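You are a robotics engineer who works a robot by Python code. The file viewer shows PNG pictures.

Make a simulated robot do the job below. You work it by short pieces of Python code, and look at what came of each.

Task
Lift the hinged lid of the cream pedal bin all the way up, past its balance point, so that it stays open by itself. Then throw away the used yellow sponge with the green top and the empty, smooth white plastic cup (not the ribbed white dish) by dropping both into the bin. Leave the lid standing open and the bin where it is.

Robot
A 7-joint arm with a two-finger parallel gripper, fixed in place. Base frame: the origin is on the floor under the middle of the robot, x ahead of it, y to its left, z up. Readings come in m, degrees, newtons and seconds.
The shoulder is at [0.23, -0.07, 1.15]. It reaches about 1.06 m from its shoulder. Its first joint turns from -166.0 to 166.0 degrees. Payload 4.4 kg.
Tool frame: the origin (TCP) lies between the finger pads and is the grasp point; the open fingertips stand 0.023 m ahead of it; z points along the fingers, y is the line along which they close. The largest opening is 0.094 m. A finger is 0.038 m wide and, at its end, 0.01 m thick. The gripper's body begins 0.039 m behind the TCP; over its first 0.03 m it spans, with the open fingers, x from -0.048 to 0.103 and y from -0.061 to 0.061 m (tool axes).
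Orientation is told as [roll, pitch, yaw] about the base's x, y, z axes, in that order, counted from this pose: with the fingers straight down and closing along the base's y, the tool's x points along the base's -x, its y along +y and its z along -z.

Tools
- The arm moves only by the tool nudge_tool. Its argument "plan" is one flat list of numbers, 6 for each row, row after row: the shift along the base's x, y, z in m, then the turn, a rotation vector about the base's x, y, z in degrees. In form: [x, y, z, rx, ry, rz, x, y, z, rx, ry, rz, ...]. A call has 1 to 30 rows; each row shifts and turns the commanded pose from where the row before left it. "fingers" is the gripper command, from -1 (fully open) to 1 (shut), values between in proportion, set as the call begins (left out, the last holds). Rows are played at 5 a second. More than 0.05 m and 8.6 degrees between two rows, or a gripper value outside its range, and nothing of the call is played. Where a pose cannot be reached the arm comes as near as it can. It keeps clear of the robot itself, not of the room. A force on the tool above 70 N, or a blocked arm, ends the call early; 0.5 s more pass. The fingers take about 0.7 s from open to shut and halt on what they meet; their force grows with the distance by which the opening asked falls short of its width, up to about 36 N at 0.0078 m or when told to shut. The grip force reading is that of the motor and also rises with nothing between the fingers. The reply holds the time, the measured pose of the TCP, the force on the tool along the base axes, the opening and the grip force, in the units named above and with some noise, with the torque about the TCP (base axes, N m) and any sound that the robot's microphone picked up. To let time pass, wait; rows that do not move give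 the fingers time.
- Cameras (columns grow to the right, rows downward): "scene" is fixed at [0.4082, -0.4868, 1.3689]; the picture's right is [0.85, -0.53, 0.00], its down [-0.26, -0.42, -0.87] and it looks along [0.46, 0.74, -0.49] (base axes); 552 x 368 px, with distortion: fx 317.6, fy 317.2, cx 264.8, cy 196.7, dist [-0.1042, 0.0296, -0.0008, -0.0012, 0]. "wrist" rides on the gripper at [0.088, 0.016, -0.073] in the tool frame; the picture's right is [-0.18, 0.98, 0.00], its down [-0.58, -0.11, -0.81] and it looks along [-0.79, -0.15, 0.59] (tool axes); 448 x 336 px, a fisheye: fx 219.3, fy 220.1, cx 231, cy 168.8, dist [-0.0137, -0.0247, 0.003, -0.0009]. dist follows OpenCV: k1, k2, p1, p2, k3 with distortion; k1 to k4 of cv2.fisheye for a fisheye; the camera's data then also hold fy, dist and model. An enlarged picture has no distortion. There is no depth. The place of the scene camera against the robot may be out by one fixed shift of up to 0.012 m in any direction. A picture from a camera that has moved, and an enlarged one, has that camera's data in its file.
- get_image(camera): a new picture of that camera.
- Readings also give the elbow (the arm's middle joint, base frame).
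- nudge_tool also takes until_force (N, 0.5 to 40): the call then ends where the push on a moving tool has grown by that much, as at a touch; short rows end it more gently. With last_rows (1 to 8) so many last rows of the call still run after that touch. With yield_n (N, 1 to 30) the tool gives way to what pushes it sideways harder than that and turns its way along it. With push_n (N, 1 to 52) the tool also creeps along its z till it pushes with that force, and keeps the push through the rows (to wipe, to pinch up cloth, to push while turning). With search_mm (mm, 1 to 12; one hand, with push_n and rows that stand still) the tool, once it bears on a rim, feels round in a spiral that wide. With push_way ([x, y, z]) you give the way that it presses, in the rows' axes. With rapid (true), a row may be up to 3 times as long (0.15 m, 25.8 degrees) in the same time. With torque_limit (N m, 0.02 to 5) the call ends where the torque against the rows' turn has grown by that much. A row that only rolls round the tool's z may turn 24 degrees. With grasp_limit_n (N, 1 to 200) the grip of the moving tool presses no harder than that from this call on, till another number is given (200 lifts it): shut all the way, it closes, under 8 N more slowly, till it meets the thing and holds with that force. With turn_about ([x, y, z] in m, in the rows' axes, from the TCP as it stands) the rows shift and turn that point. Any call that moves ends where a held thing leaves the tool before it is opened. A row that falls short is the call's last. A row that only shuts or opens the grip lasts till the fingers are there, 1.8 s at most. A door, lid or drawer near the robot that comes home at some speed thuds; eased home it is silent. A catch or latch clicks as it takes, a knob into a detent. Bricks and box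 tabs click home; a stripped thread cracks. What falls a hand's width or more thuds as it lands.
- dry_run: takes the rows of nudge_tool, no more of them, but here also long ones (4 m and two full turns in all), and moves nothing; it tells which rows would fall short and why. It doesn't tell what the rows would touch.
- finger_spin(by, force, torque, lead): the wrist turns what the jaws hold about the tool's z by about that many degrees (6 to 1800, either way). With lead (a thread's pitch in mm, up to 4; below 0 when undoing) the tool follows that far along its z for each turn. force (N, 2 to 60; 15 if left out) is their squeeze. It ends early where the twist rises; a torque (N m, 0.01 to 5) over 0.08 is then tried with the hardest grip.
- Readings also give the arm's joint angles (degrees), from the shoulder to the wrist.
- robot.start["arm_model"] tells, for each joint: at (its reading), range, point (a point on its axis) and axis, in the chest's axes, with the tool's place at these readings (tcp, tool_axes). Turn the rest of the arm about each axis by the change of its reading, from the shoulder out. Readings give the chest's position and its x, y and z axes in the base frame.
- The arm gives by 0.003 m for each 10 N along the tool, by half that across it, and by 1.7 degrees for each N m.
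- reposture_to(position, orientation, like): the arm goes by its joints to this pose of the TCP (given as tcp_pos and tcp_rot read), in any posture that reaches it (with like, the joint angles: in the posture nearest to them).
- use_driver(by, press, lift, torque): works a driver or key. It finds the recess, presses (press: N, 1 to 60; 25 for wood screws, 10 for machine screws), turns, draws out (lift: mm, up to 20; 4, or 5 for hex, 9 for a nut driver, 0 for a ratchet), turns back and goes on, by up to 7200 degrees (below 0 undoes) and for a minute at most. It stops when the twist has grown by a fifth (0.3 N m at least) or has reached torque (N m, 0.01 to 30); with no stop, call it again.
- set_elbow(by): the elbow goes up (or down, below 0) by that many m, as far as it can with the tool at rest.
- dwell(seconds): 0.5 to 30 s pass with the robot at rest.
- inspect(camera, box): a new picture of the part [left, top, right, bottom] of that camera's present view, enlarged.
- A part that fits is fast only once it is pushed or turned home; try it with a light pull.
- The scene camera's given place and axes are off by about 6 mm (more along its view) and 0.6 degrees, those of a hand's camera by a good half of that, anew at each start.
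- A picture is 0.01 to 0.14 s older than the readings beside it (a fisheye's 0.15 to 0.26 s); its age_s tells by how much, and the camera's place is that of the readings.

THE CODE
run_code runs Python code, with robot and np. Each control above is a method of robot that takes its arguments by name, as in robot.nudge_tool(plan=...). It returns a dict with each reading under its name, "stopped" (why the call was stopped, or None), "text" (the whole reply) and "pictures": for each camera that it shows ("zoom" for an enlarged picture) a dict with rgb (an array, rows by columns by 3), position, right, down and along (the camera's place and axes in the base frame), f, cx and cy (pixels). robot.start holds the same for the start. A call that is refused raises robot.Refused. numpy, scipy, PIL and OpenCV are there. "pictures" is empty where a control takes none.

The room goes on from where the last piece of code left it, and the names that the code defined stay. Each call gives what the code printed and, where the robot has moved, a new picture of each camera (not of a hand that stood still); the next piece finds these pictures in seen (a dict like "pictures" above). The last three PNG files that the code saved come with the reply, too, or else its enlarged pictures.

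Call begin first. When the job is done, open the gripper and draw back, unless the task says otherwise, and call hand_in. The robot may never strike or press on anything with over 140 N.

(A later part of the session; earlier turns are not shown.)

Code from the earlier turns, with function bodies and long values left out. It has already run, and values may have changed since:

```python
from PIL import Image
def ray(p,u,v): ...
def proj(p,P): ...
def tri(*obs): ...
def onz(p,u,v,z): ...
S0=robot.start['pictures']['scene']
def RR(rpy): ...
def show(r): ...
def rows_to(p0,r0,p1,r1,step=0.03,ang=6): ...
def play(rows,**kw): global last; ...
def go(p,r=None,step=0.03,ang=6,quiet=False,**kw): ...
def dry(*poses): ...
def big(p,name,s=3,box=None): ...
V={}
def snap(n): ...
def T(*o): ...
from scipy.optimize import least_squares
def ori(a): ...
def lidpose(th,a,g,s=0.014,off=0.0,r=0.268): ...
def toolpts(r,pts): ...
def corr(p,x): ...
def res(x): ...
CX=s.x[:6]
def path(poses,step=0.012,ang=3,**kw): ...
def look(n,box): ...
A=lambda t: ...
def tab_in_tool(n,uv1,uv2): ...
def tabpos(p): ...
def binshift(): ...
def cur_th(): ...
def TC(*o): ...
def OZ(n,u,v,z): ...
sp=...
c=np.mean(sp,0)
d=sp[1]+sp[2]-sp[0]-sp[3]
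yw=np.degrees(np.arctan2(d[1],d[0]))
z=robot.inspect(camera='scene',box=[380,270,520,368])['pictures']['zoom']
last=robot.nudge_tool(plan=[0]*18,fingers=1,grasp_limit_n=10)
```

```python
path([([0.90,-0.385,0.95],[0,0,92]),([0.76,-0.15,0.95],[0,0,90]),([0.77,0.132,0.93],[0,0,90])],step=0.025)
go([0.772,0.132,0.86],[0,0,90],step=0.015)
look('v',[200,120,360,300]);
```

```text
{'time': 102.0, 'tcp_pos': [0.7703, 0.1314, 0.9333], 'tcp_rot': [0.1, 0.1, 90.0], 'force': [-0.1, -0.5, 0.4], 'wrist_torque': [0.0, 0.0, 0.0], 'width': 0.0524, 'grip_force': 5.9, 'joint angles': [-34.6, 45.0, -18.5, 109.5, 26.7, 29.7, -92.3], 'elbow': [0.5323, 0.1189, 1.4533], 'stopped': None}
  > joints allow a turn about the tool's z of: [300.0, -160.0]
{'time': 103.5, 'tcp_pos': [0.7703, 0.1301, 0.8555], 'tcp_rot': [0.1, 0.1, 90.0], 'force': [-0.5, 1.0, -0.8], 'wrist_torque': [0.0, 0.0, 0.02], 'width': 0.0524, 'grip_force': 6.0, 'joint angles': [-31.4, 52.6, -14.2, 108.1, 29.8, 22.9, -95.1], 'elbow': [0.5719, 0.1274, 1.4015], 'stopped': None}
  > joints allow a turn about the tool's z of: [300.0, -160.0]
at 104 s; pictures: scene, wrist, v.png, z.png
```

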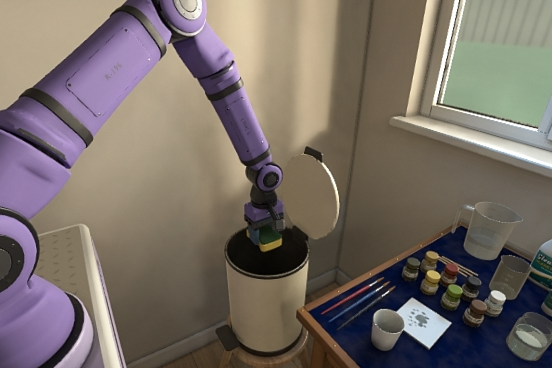

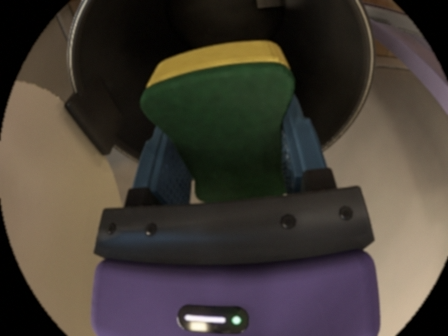

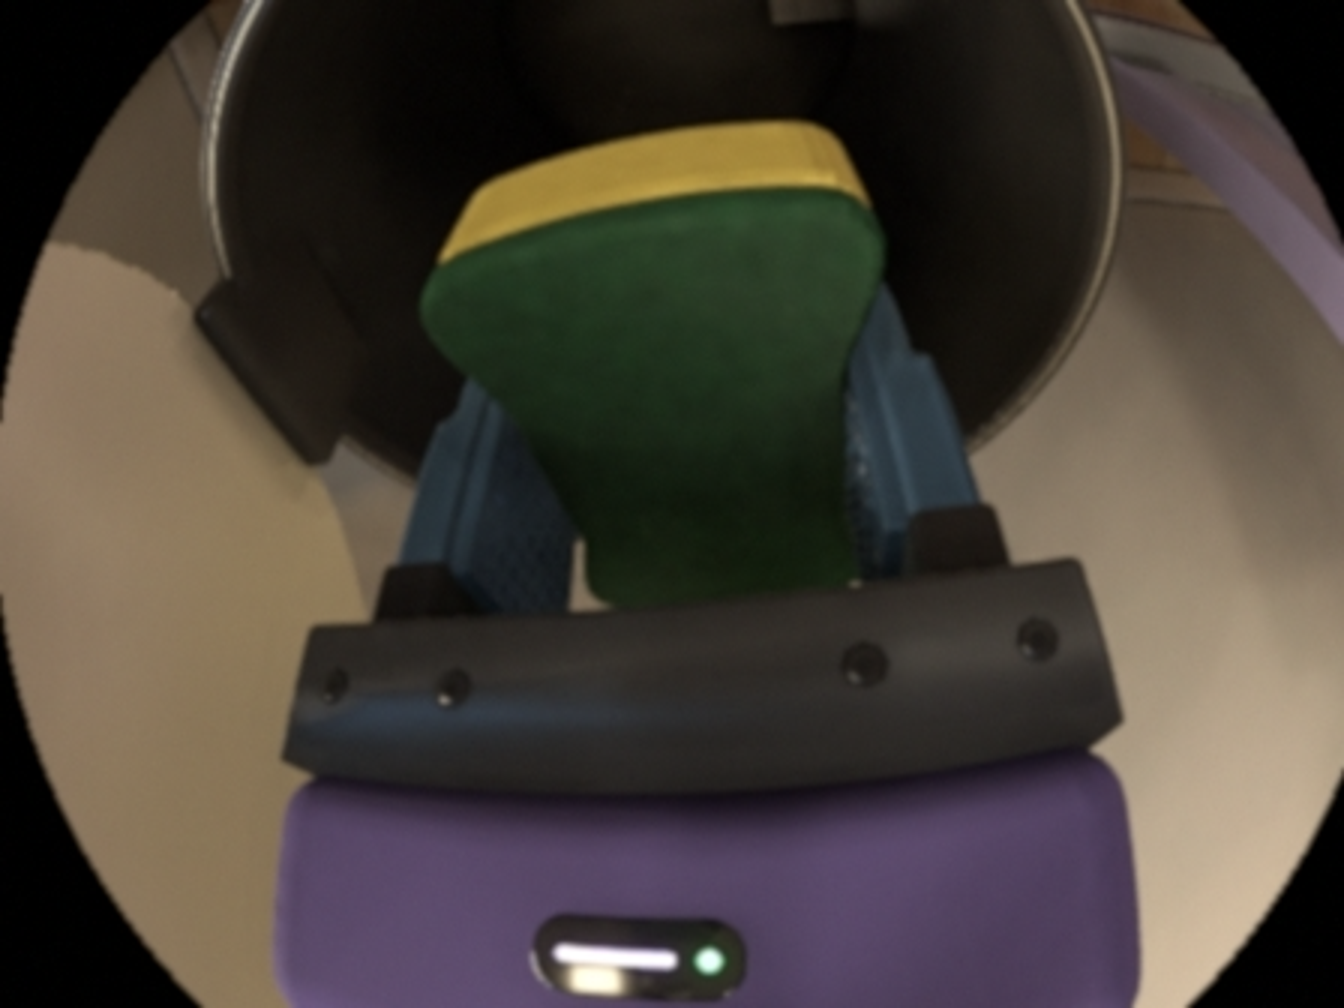

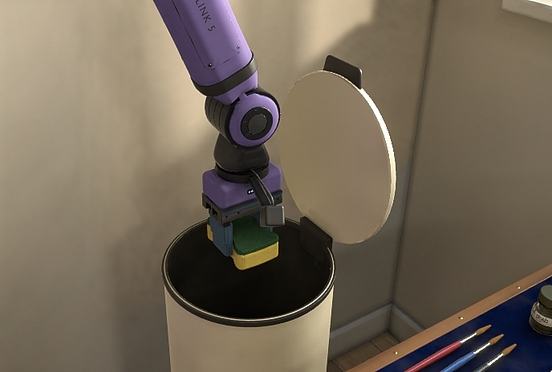

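```python
go([0.776,0.135,0.795],[0,0,90],step=0.012,until_force=5)
last=robot.nudge_tool(plan=[0]*30,fingers=-1);show(last)
go([0.77,0.13,0.92],[0,0,90],step=0.02,quiet=True)
go([0.765,0.10,0.92],[0,20,90],step=0.02)
look('w',[200,120,360,300]);
```

```text
{'time': 106.4, 'tcp_pos': [0.7773, 0.1373, 0.7964], 'tcp_rot': [-0.1, -0.3, 89.9], 'force': [0.3, 0.5, 0.9], 'wrist_torque': [0.02, 0.02, 0.0], 'width': 0.0524, 'grip_force': 6.3, 'joint angles': [-29.4, 59.4, -11.2, 104.2, 31.2, 19.2, -96.1], 'elbow': [0.6042, 0.1291, 1.3524], 'stopped': None}
  > joints allow a turn about the tool's z of: [300.0, -160.0]
{'time': 108.0, 'tcp_pos': [0.7758, 0.1362, 0.7967], 'tcp_rot': [0.0, -0.3, 89.9], 'force': [-0.4, -0.8, 0.5], 'wrist_torque': [-0.02, 0.0, -0.02], 'width': 0.094, 'grip_force': 0.1, 'joint angles': [-29.3, 59.3, -11.2, 104.2, 31.1, 19.4, -96.1], 'elbow': [0.6025, 0.1268, 1.3542], 'stopped': None}
  > mean force: [-0.33, -0.07, 0.18]
  > joints allow a turn about the tool's z of: [300.0, -160.0]
  > heard: thud
{'time': 111.1, 'tcp_pos': [0.7642, 0.1008, 0.9194], 'tcp_rot': [-0.2, 19.9, 90.0], 'force': [-0.7, -0.1, -0.6], 'wrist_torque': [-0.03, -0.05, -0.03], 'width': 0.094, 'grip_force': 0.1, 'joint angles': [-50.2, 52.9, -35.8, 108.5, 17.4, 34.4, -80.6], 'elbow': [0.5006, 0.2136, 1.4075], 'stopped': None}
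  > joints allow a turn about the tool's z of: [290.0, -150.0]
at 111 s; pictures: scene, wrist, w.png, z.png
```

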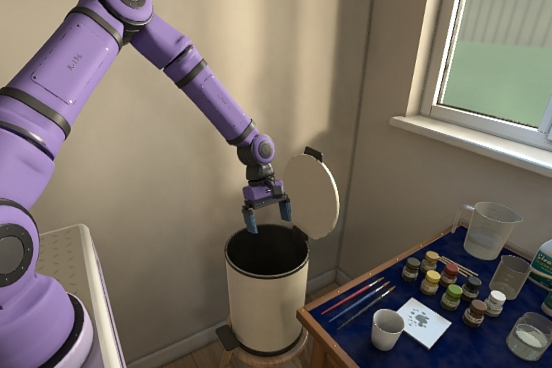

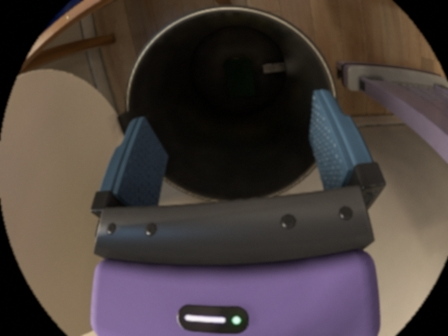

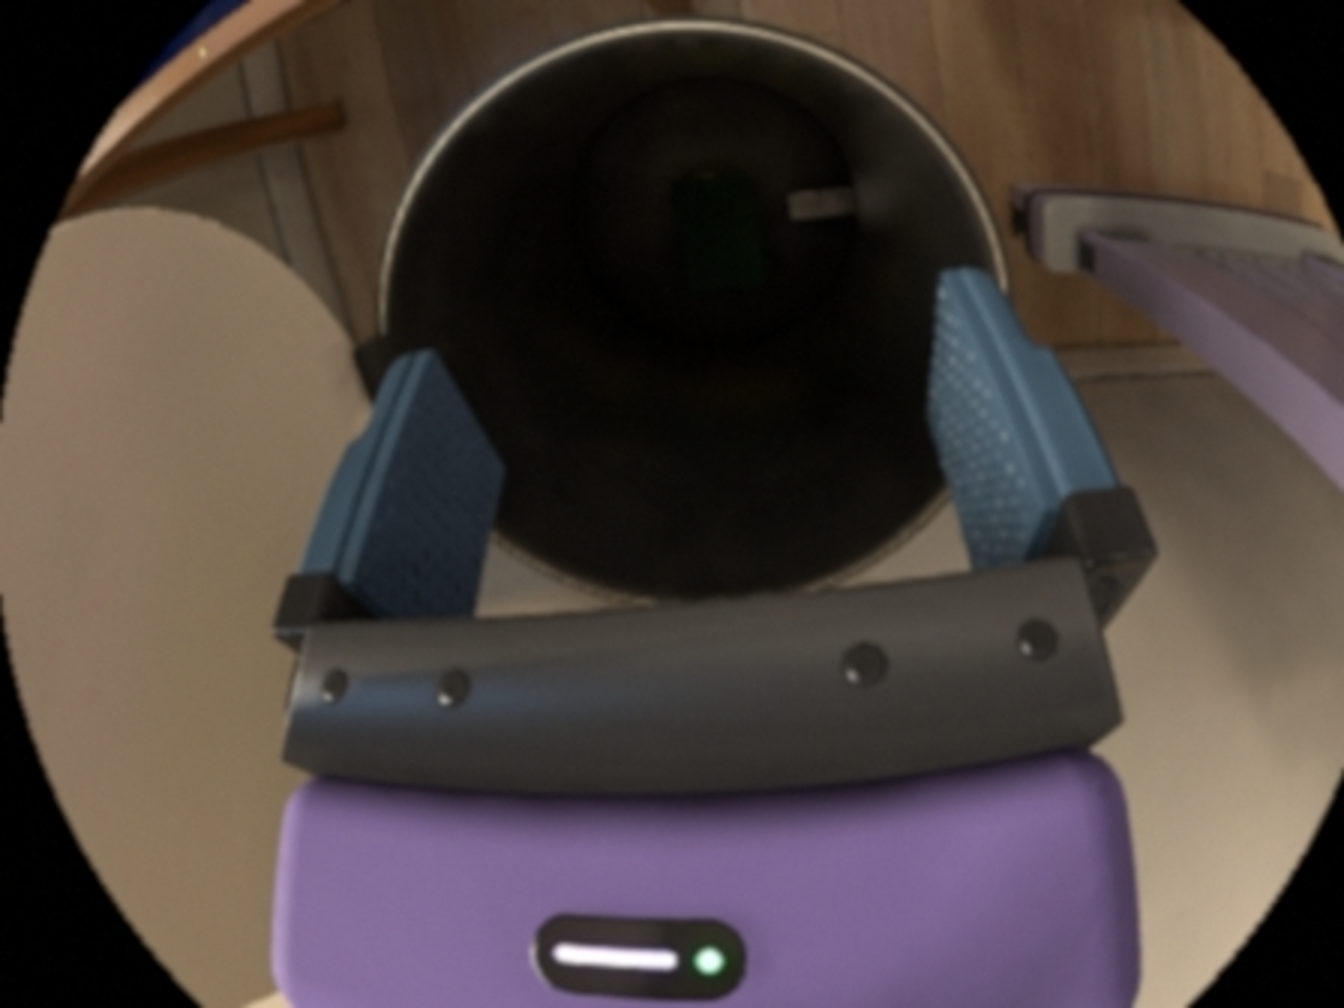

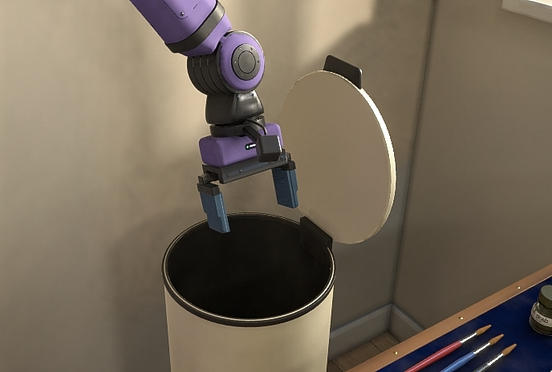

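```python
path([([0.76,0.08,0.96],[0,0,90]),([0.76,-0.15,0.96],[0,0,90]),([0.85,-0.27,0.94],[0,15,90])],step=0.03)
big(snap('x'),'x.png')
```

```text
{'time': 116.3, 'tcp_pos': [0.8533, -0.2686, 0.94], 'tcp_rot': [0.1, 15.0, 90.1], 'force': [0.3, 0.3, 0.2], 'wrist_torque': [0.01, -0.02, 0.0], 'width': 0.094, 'grip_force': 0.0, 'joint angles': [-6.9, 52.0, -29.7, 98.3, 15.9, 31.4, -115.3], 'elbow': [0.619, -0.0443, 1.4068], 'stopped': None}
  > joints allow a turn about the tool's z of: [320.0, -110.0]
at 116 s; pictures: scene, wrist, x.png
```

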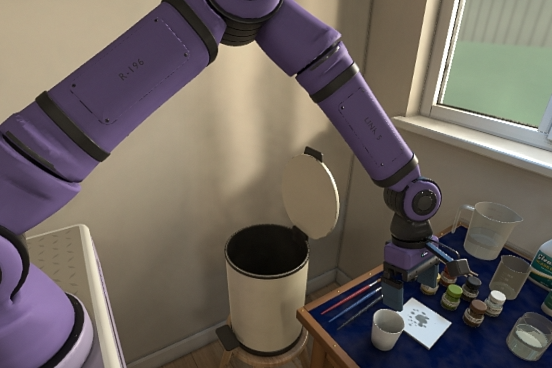

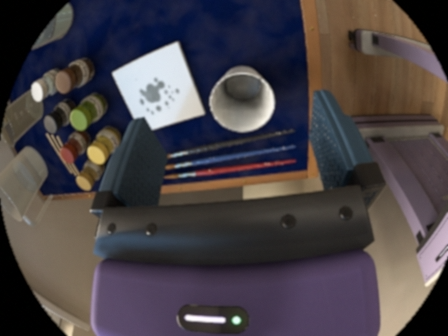

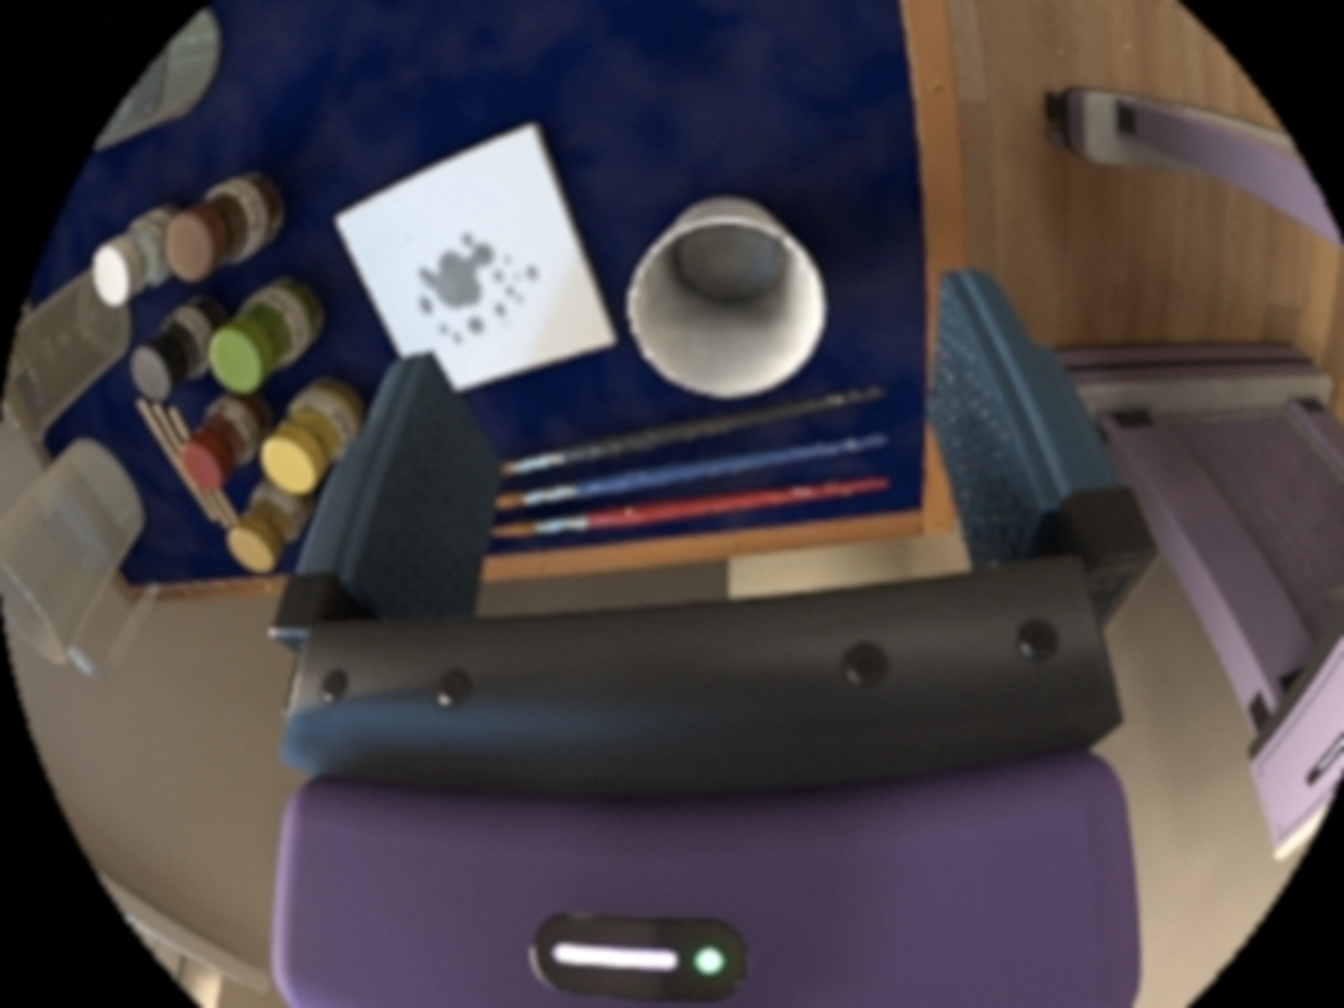

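```python
Ec={'x':[(628,305),(826,300),(728,397),(655,368),(800,365),(725,217),(660,240),(795,240)],
'q':[(1026,240),(942,156),(865,240),(1000,180),(890,178),(890,302)],
'd':[(148,354),(124,405),(146,458),(172,400)],
's':[(843,545),(910,474),(865,492)],
'b':[(106,345),(165,397),(125,326)]}
def res2(x):
    o=[]
    for n,l in Ec.items():
        for u,v in l:
            c_,d=ray(corr(V[n],CX),(u-1)/3,(v-1)/3);P=c_+d*(x[2]-c_[2])/d[2]
            o.append(np.hypot(P[0]-x[0],P[1]-x[1])-x[3])
    return o
s=least_squares(res2,[.85,-.25,.83,.035],loss='soft_l1',f_scale=.002);print(s.x,np.round(s.fun,3))
cup=s.x
go([cup[0],cup[1],cup[2]+0.045],[0,0,90],step=0.012)
look('y',[340,260,460,368]);
```

```text
[ 0.8520035  -0.24899346  0.82258272  0.03452463] [-0.001 -0.     0.001  0.    -0.    -0.002 -0.002 -0.001 -0.001  0.001
  0.     0.001  0.001 -0.     0.    -0.     0.    -0.001 -0.001  0.002
  0.003 -0.001  0.003  0.   ]
{'time': 118.3, 'tcp_pos': [0.8498, -0.2524, 0.8666], 'tcp_rot': [0.1, -0.1, 89.9], 'force': [0.0, 0.0, 0.4], 'wrist_torque': [-0.01, -0.02, 0.01], 'width': 0.094, 'grip_force': 0.1, 'joint angles': [6.2, 55.7, -14.4, 96.0, 23.3, 31.3, -124.7], 'elbow': [0.6362, -0.1233, 1.3782], 'stopped': None}
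  > joints allow a turn about the tool's z of: [330.0, -110.0]
at 118 s; pictures: scene, wrist, y.png, z.png
```

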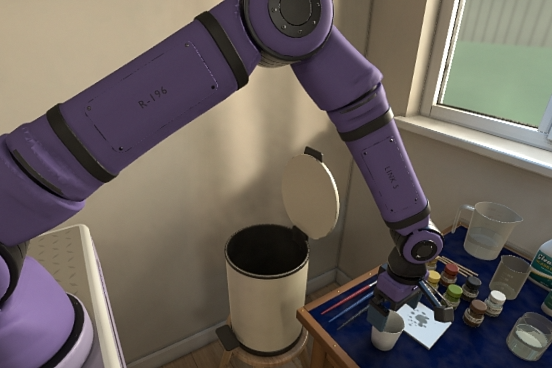

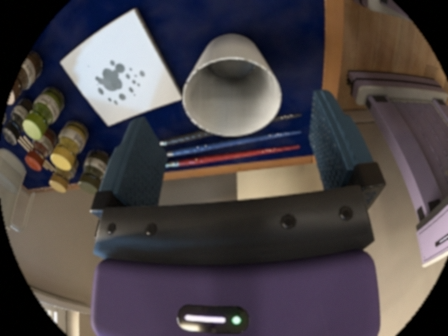

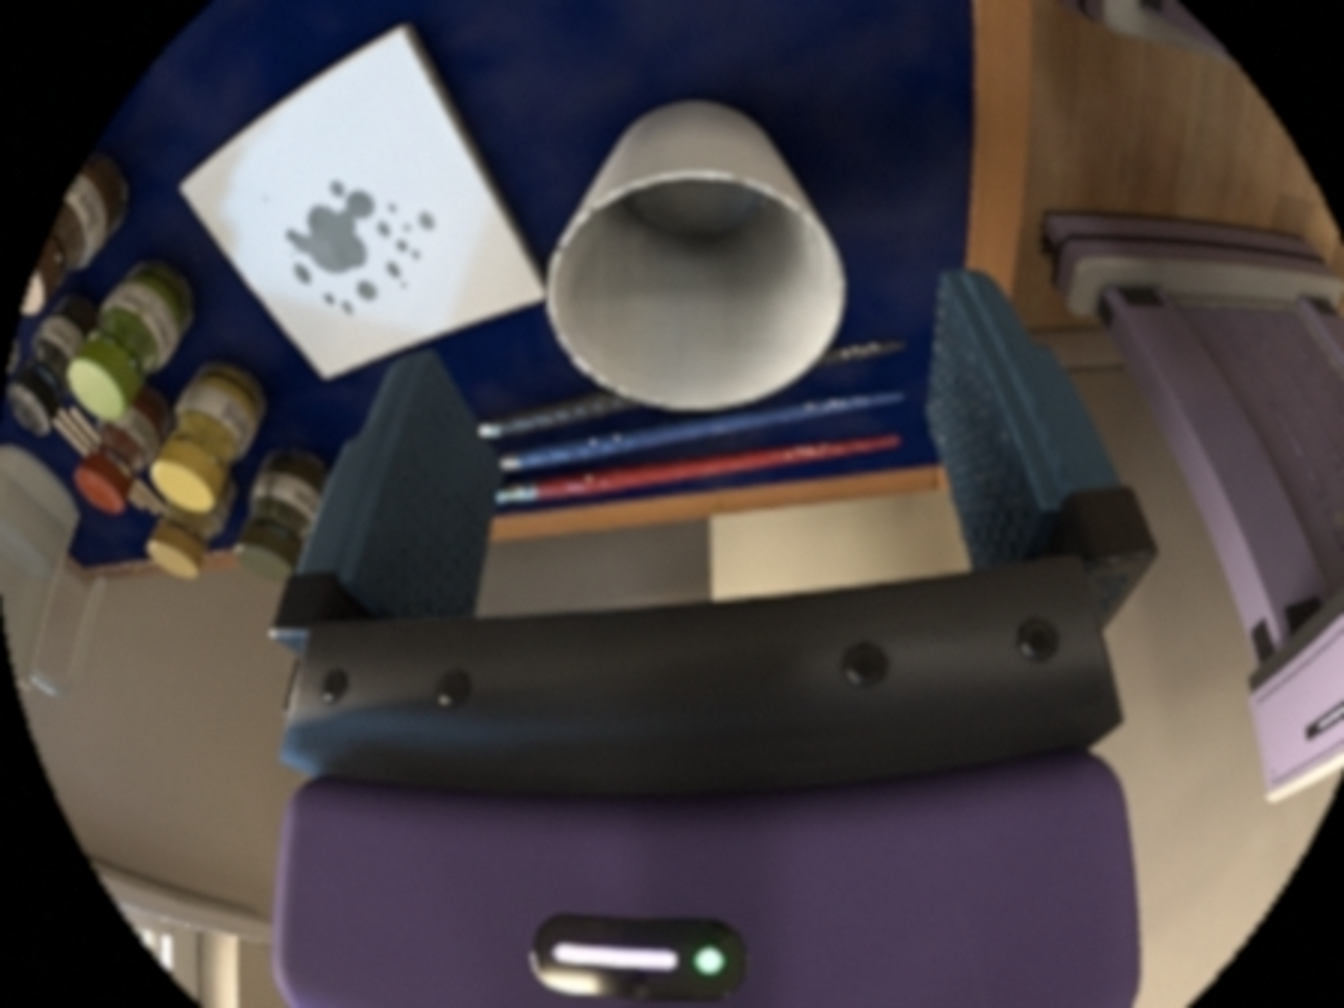

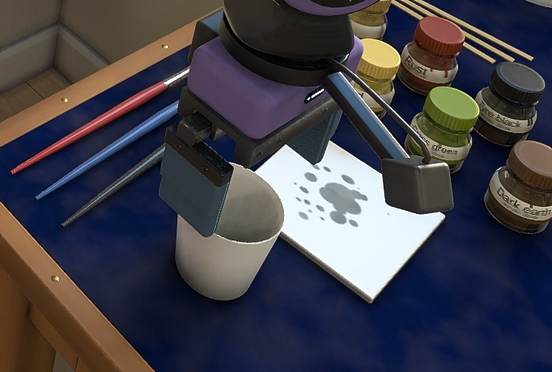

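```python
Ec['y']=[(547,290),(845,285),(700,409),(697,174),(590,215),(810,215),(600,380),(800,372)]
s=least_squares(res2,cup,loss='soft_l1',f_scale=.002);print(s.x);cup=s.x
go([cup[0],cup[1],cup[2]-0.010],[0,0,90],step=0.008,until_force=4)
last=robot.nudge_tool(plan=[0]*18,fingers=1,grasp_limit_n=7);show(last)
go([cup[0],cup[1],0.87],[0,0,90],step=0.01)
look('y2',[340,260,460,368]);
```

```text
[ 0.8517521  -0.2493675   0.82210128  0.03413544]
{'time': 121.0, 'tcp_pos': [0.8529, -0.2492, 0.8139], 'tcp_rot': [0.1, -0.1, 89.9], 'force': [-0.9, 0.4, 0.2], 'wrist_torque': [-0.03, 0.0, 0.0], 'width': 0.094, 'grip_force': 0.1, 'joint angles': [6.8, 61.2, -13.1, 93.5, 25.0, 28.2, -125.5], 'elbow': [0.6547, -0.1304, 1.3362], 'stopped': None}
  > joints allow a turn about the tool's z of: [330.0, -110.0]
{'time': 123.7, 'tcp_pos': [0.8525, -0.2476, 0.8136], 'tcp_rot': [0.0, 0.0, 89.9], 'force': [0.0, -0.5, 0.4], 'wrist_torque': [-0.02, 0.04, 0.03], 'width': 0.0629, 'grip_force': 5.4, 'joint angles': [6.7, 61.2, -13.1, 93.6, 24.9, 28.0, -125.4], 'elbow': [0.655, -0.1284, 1.3375], 'stopped': None}
  > mean force: [-0.02, 0.08, 0.12]
  > joints allow a turn about the tool's z of: [330.0, -110.0]
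{'time': 125.3, 'tcp_pos': [0.8502, -0.2501, 0.8703], 'tcp_rot': [0.0, 0.0, 89.9], 'force': [0.2, -0.7, 0.6], 'wrist_torque': [-0.01, 0.0, -0.01], 'width': 0.0629, 'grip_force': 5.3, 'joint angles': [5.5, 55.5, -15.0, 96.1, 24.1, 31.5, -125.1], 'elbow': [0.6335, -0.1201, 1.3806], 'stopped': None}
  > joints allow a turn about the tool's z of: [330.0, -110.0]
at 125 s; pictures: scene, wrist, y2.png, z.png
```

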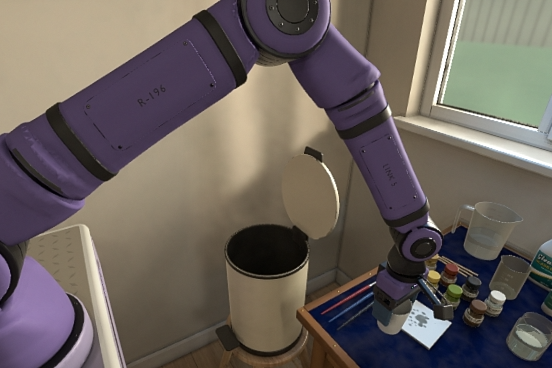

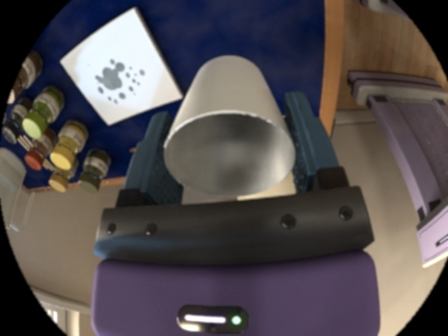

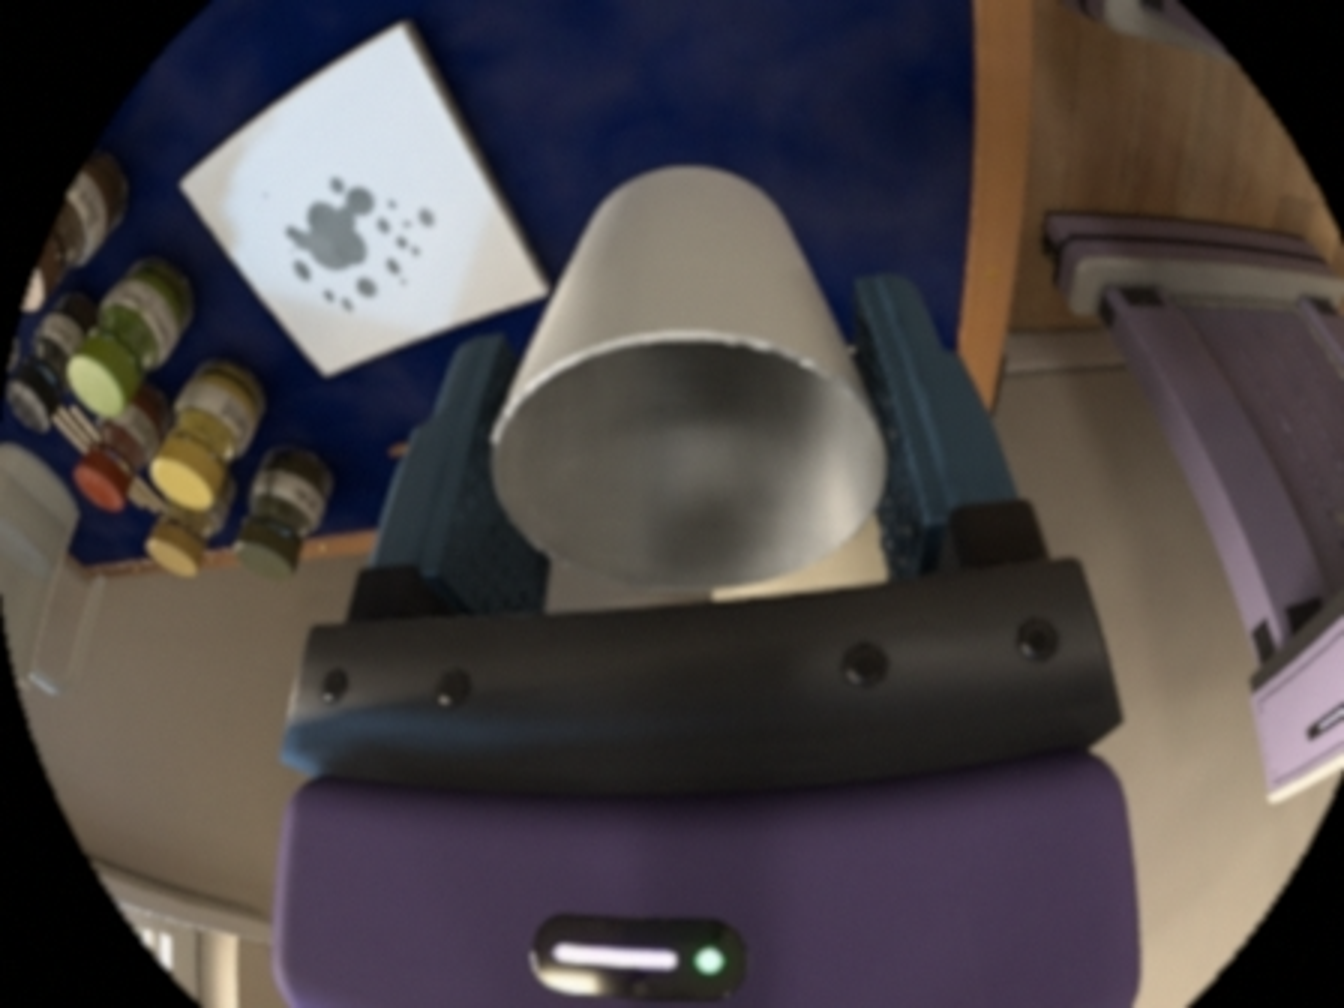

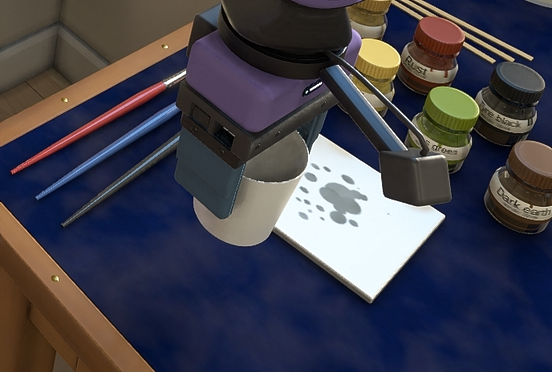

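```python
path([([0.84,-0.24,0.94],[0,0,90]),([0.765,-0.13,0.94],[0,0,90]),([0.77,0.132,0.93],[0,0,90])],step=0.022)
go([0.776,0.135,0.797],[0,0,90],step=0.012,until_force=5)
look('y3',[200,120,360,300]);
```

```text
{'time': 130.7, 'tcp_pos': [0.7723, 0.1315, 0.9316], 'tcp_rot': [-0.1, 0.2, 90.1], 'force': [0.0, 0.0, -0.5], 'wrist_torque': [0.02, 0.0, -0.01], 'width': 0.0629, 'grip_force': 5.2, 'joint angles': [-35.1, 45.2, -18.9, 109.4, 27.5, 29.8, -92.8], 'elbow': [0.5308, 0.1256, 1.4514], 'stopped': None}
  > joints allow a turn about the tool's z of: [300.0, -160.0]
{'time': 136.5, 'tcp_pos': [0.7733, 0.1362, 0.7952], 'tcp_rot': [-0.1, 0.2, 90.2], 'force': [0.6, -0.5, -0.5], 'wrist_torque': [0.02, -0.01, 0.02], 'width': 0.0629, 'grip_force': 5.8, 'joint angles': [-29.8, 59.3, -11.7, 104.5, 31.6, 19.3, -96.3], 'elbow': [0.6002, 0.1326, 1.3538], 'stopped': None}
  > joints allow a turn about the tool's z of: [300.0, -160.0]
at 137 s; pictures: scene, wrist, y3.png, z.png
```

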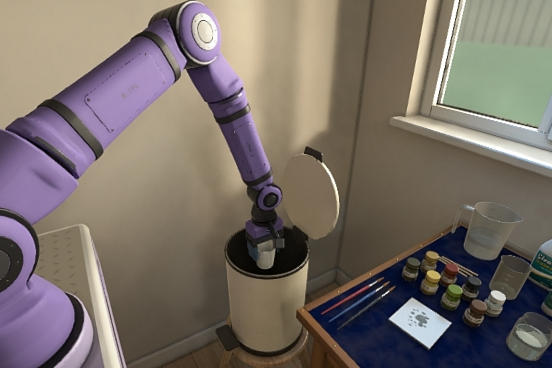

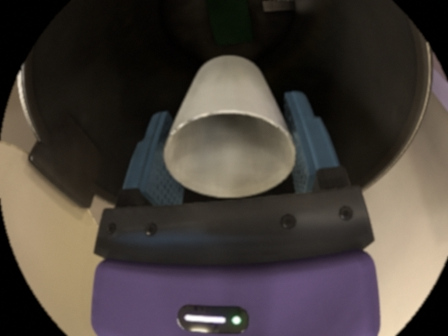

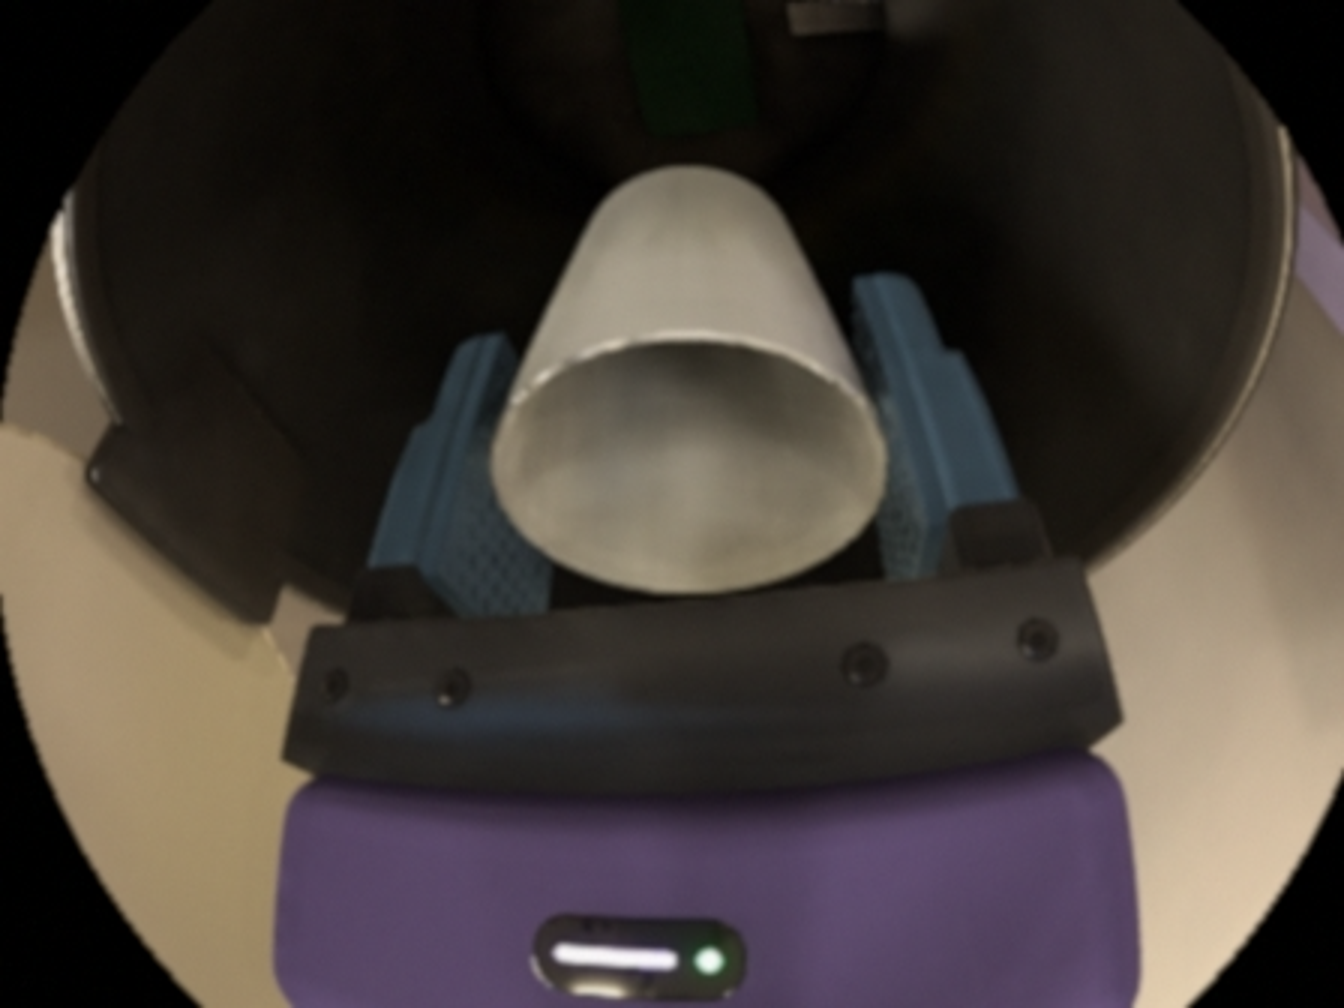

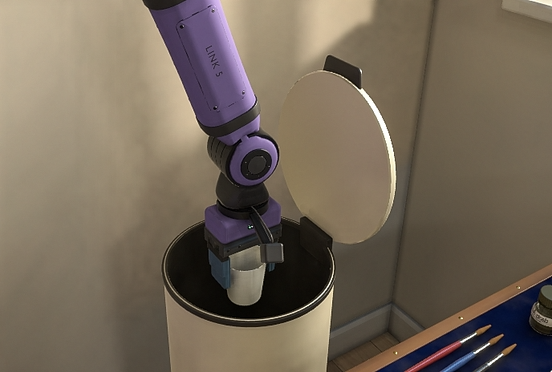

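```python
last=robot.nudge_tool(plan=[0]*30,fingers=-1);show(last)
go([0.77,0.13,0.92],[0,0,90],step=0.02,quiet=True)
go([0.76,0.10,0.92],[0,20,90],step=0.02)
p=snap('z1');g=(255*(p['rgb']/255.)**0.55).astype(np.uint8);Image.fromarray(g[0:210,110:350]).resize((960,840),Image.BICUBIC).save('in.png')
```

```text
{'time': 137.9, 'tcp_pos': [0.7736, 0.1363, 0.795], 'tcp_rot': [0.0, 0.2, 90.2], 'force': [-0.9, 0.0, 0.2], 'wrist_torque': [0.02, 0.01, 0.0], 'width': 0.0939, 'grip_force': 0.0, 'joint angles': [-29.9, 59.4, -11.7, 104.4, 31.5, 19.4, -96.3], 'elbow': [0.6008, 0.1297, 1.35], 'stopped': None}
  > mean force: [0.29, 0.08, -0.06]
  > joints allow a turn about the tool's z of: [300.0, -160.0]
  > heard: thud
{'time': 141.1, 'tcp_pos': [0.7602, 0.0994, 0.9209], 'tcp_rot': [0.1, 20.2, 90.1], 'force': [0.1, 0.5, 0.2], 'wrist_torque': [-0.01, -0.03, 0.01], 'width': 0.0939, 'grip_force': 0.0, 'joint angles': [-50.6, 52.5, -35.9, 109.2, 17.0, 34.3, -80.3], 'elbow': [0.4974, 0.2144, 1.4056], 'stopped': None}
  > joints allow a turn about the tool's z of: [290.0, -160.0]
at 141 s; pictures: scene, wrist, in.png
```

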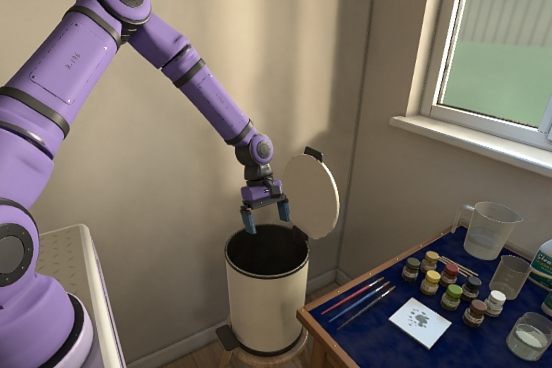

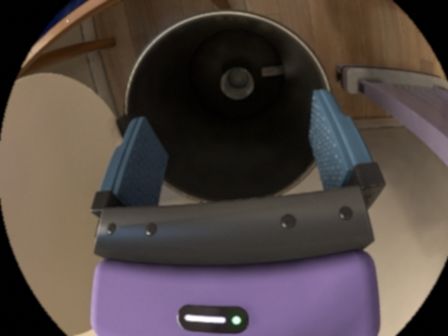

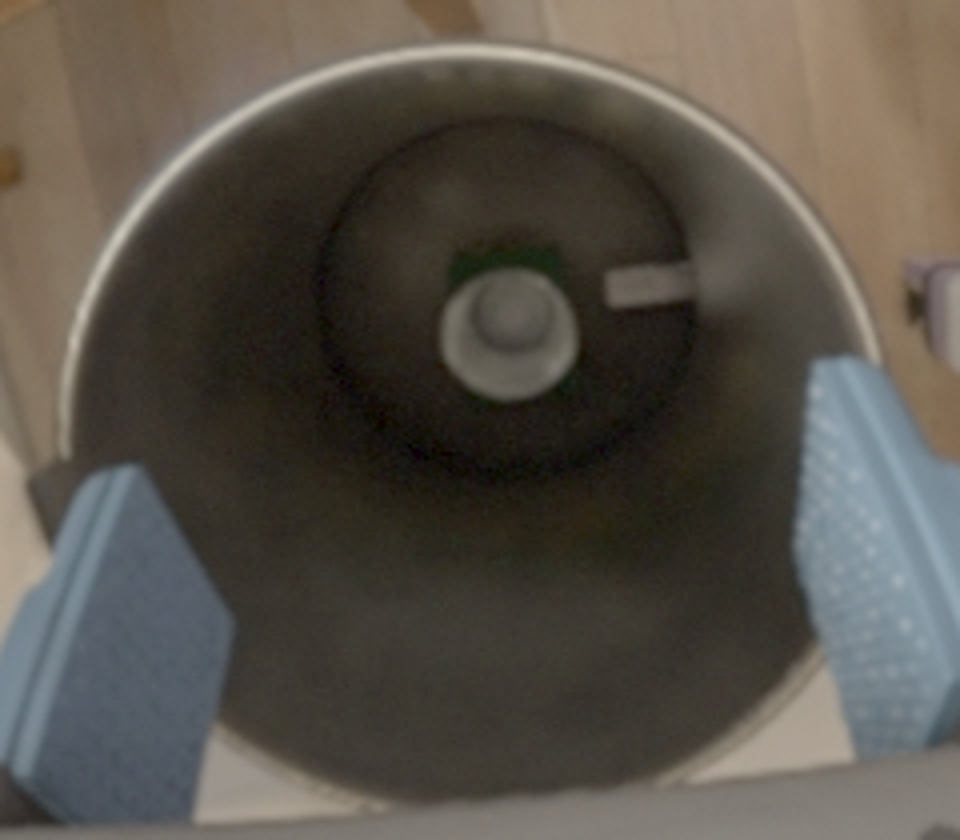

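```python
path([([0.72,0.10,1.02],[0,0,80]),([0.60,0.13,1.18],[0,0,20])],step=0.03,ang=6)
robot.dwell(seconds=5)
print('bin shift px',binshift())
S1=robot.get_image(camera='scene')['pictures']['scene']
a=S0['rgb'][130:,190:];b=S1['rgb'][130:,190:]
Image.fromarray(np.vstack([a,b])).resize((a.shape[1]*3,a.shape[0]*6),Image.BICUBIC).save('cmp.png')
z=robot.inspect(camera='scene',box=[240,110,370,270])['pictures']['zoom'];Image.fromarray(z['rgb']).save('z.png')
```

```text
{'time': 144.5, 'tcp_pos': [0.5988, 0.1324, 1.1759], 'tcp_rot': [-0.3, 0.1, 19.6], 'force': [-0.2, 0.0, -0.7], 'wrist_torque': [0.0, 0.01, -0.01], 'width': 0.0939, 'grip_force': 0.0, 'joint angles': [-85.4, 12.1, -62.2, 127.5, 14.0, 47.6, -5.6], 'elbow': [0.2748, 0.0411, 1.6029], 'stopped': None}
  > joints allow a turn about the tool's z of: [100.0, -170.0]
bin shift px (0, 0)
at 149 s; pictures: scene, wrist, cmp.png, z.png
```

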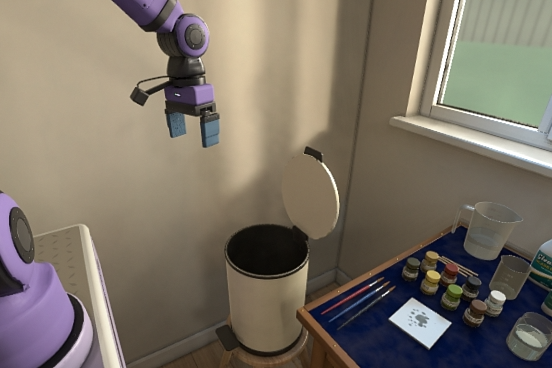

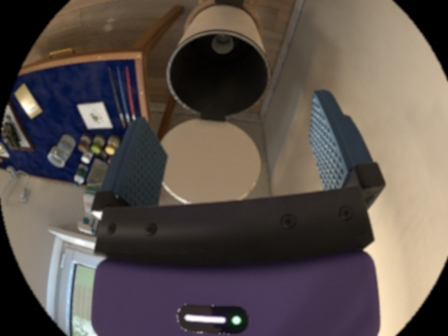

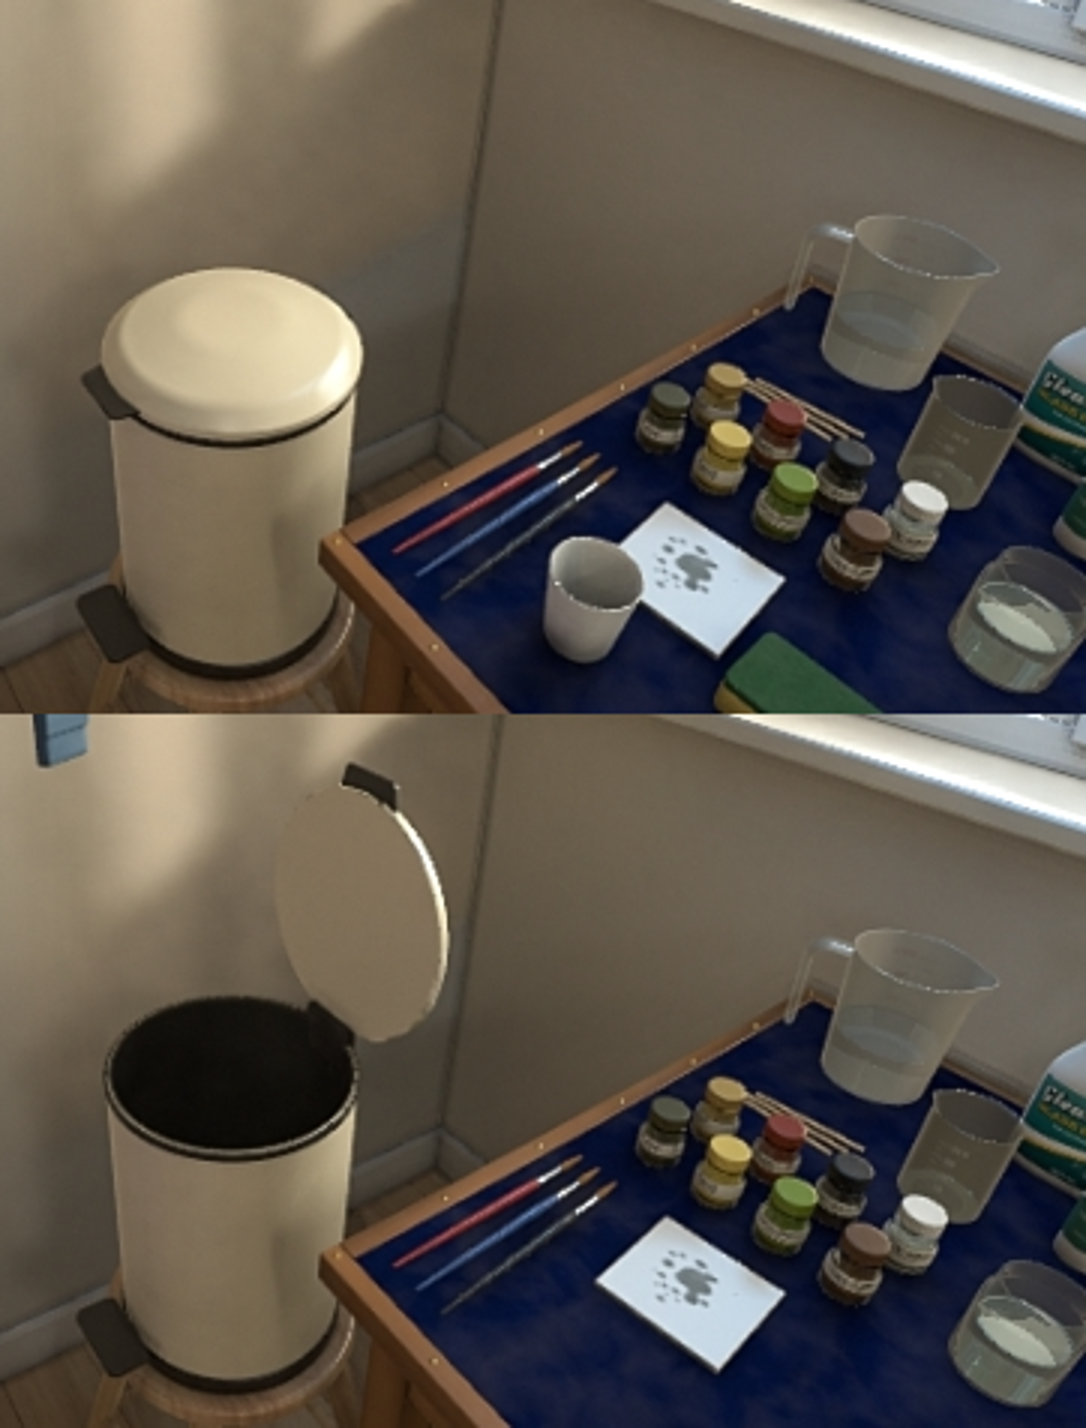

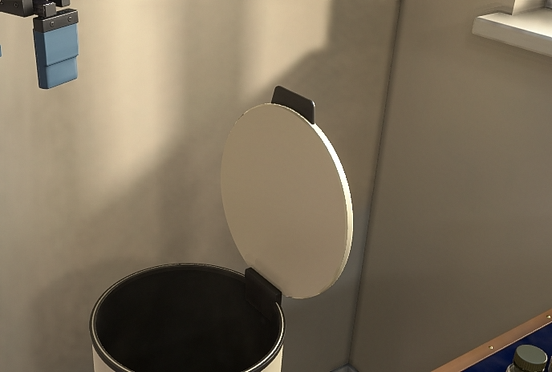

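Request:
hand_in()

```text
Handed in.
```

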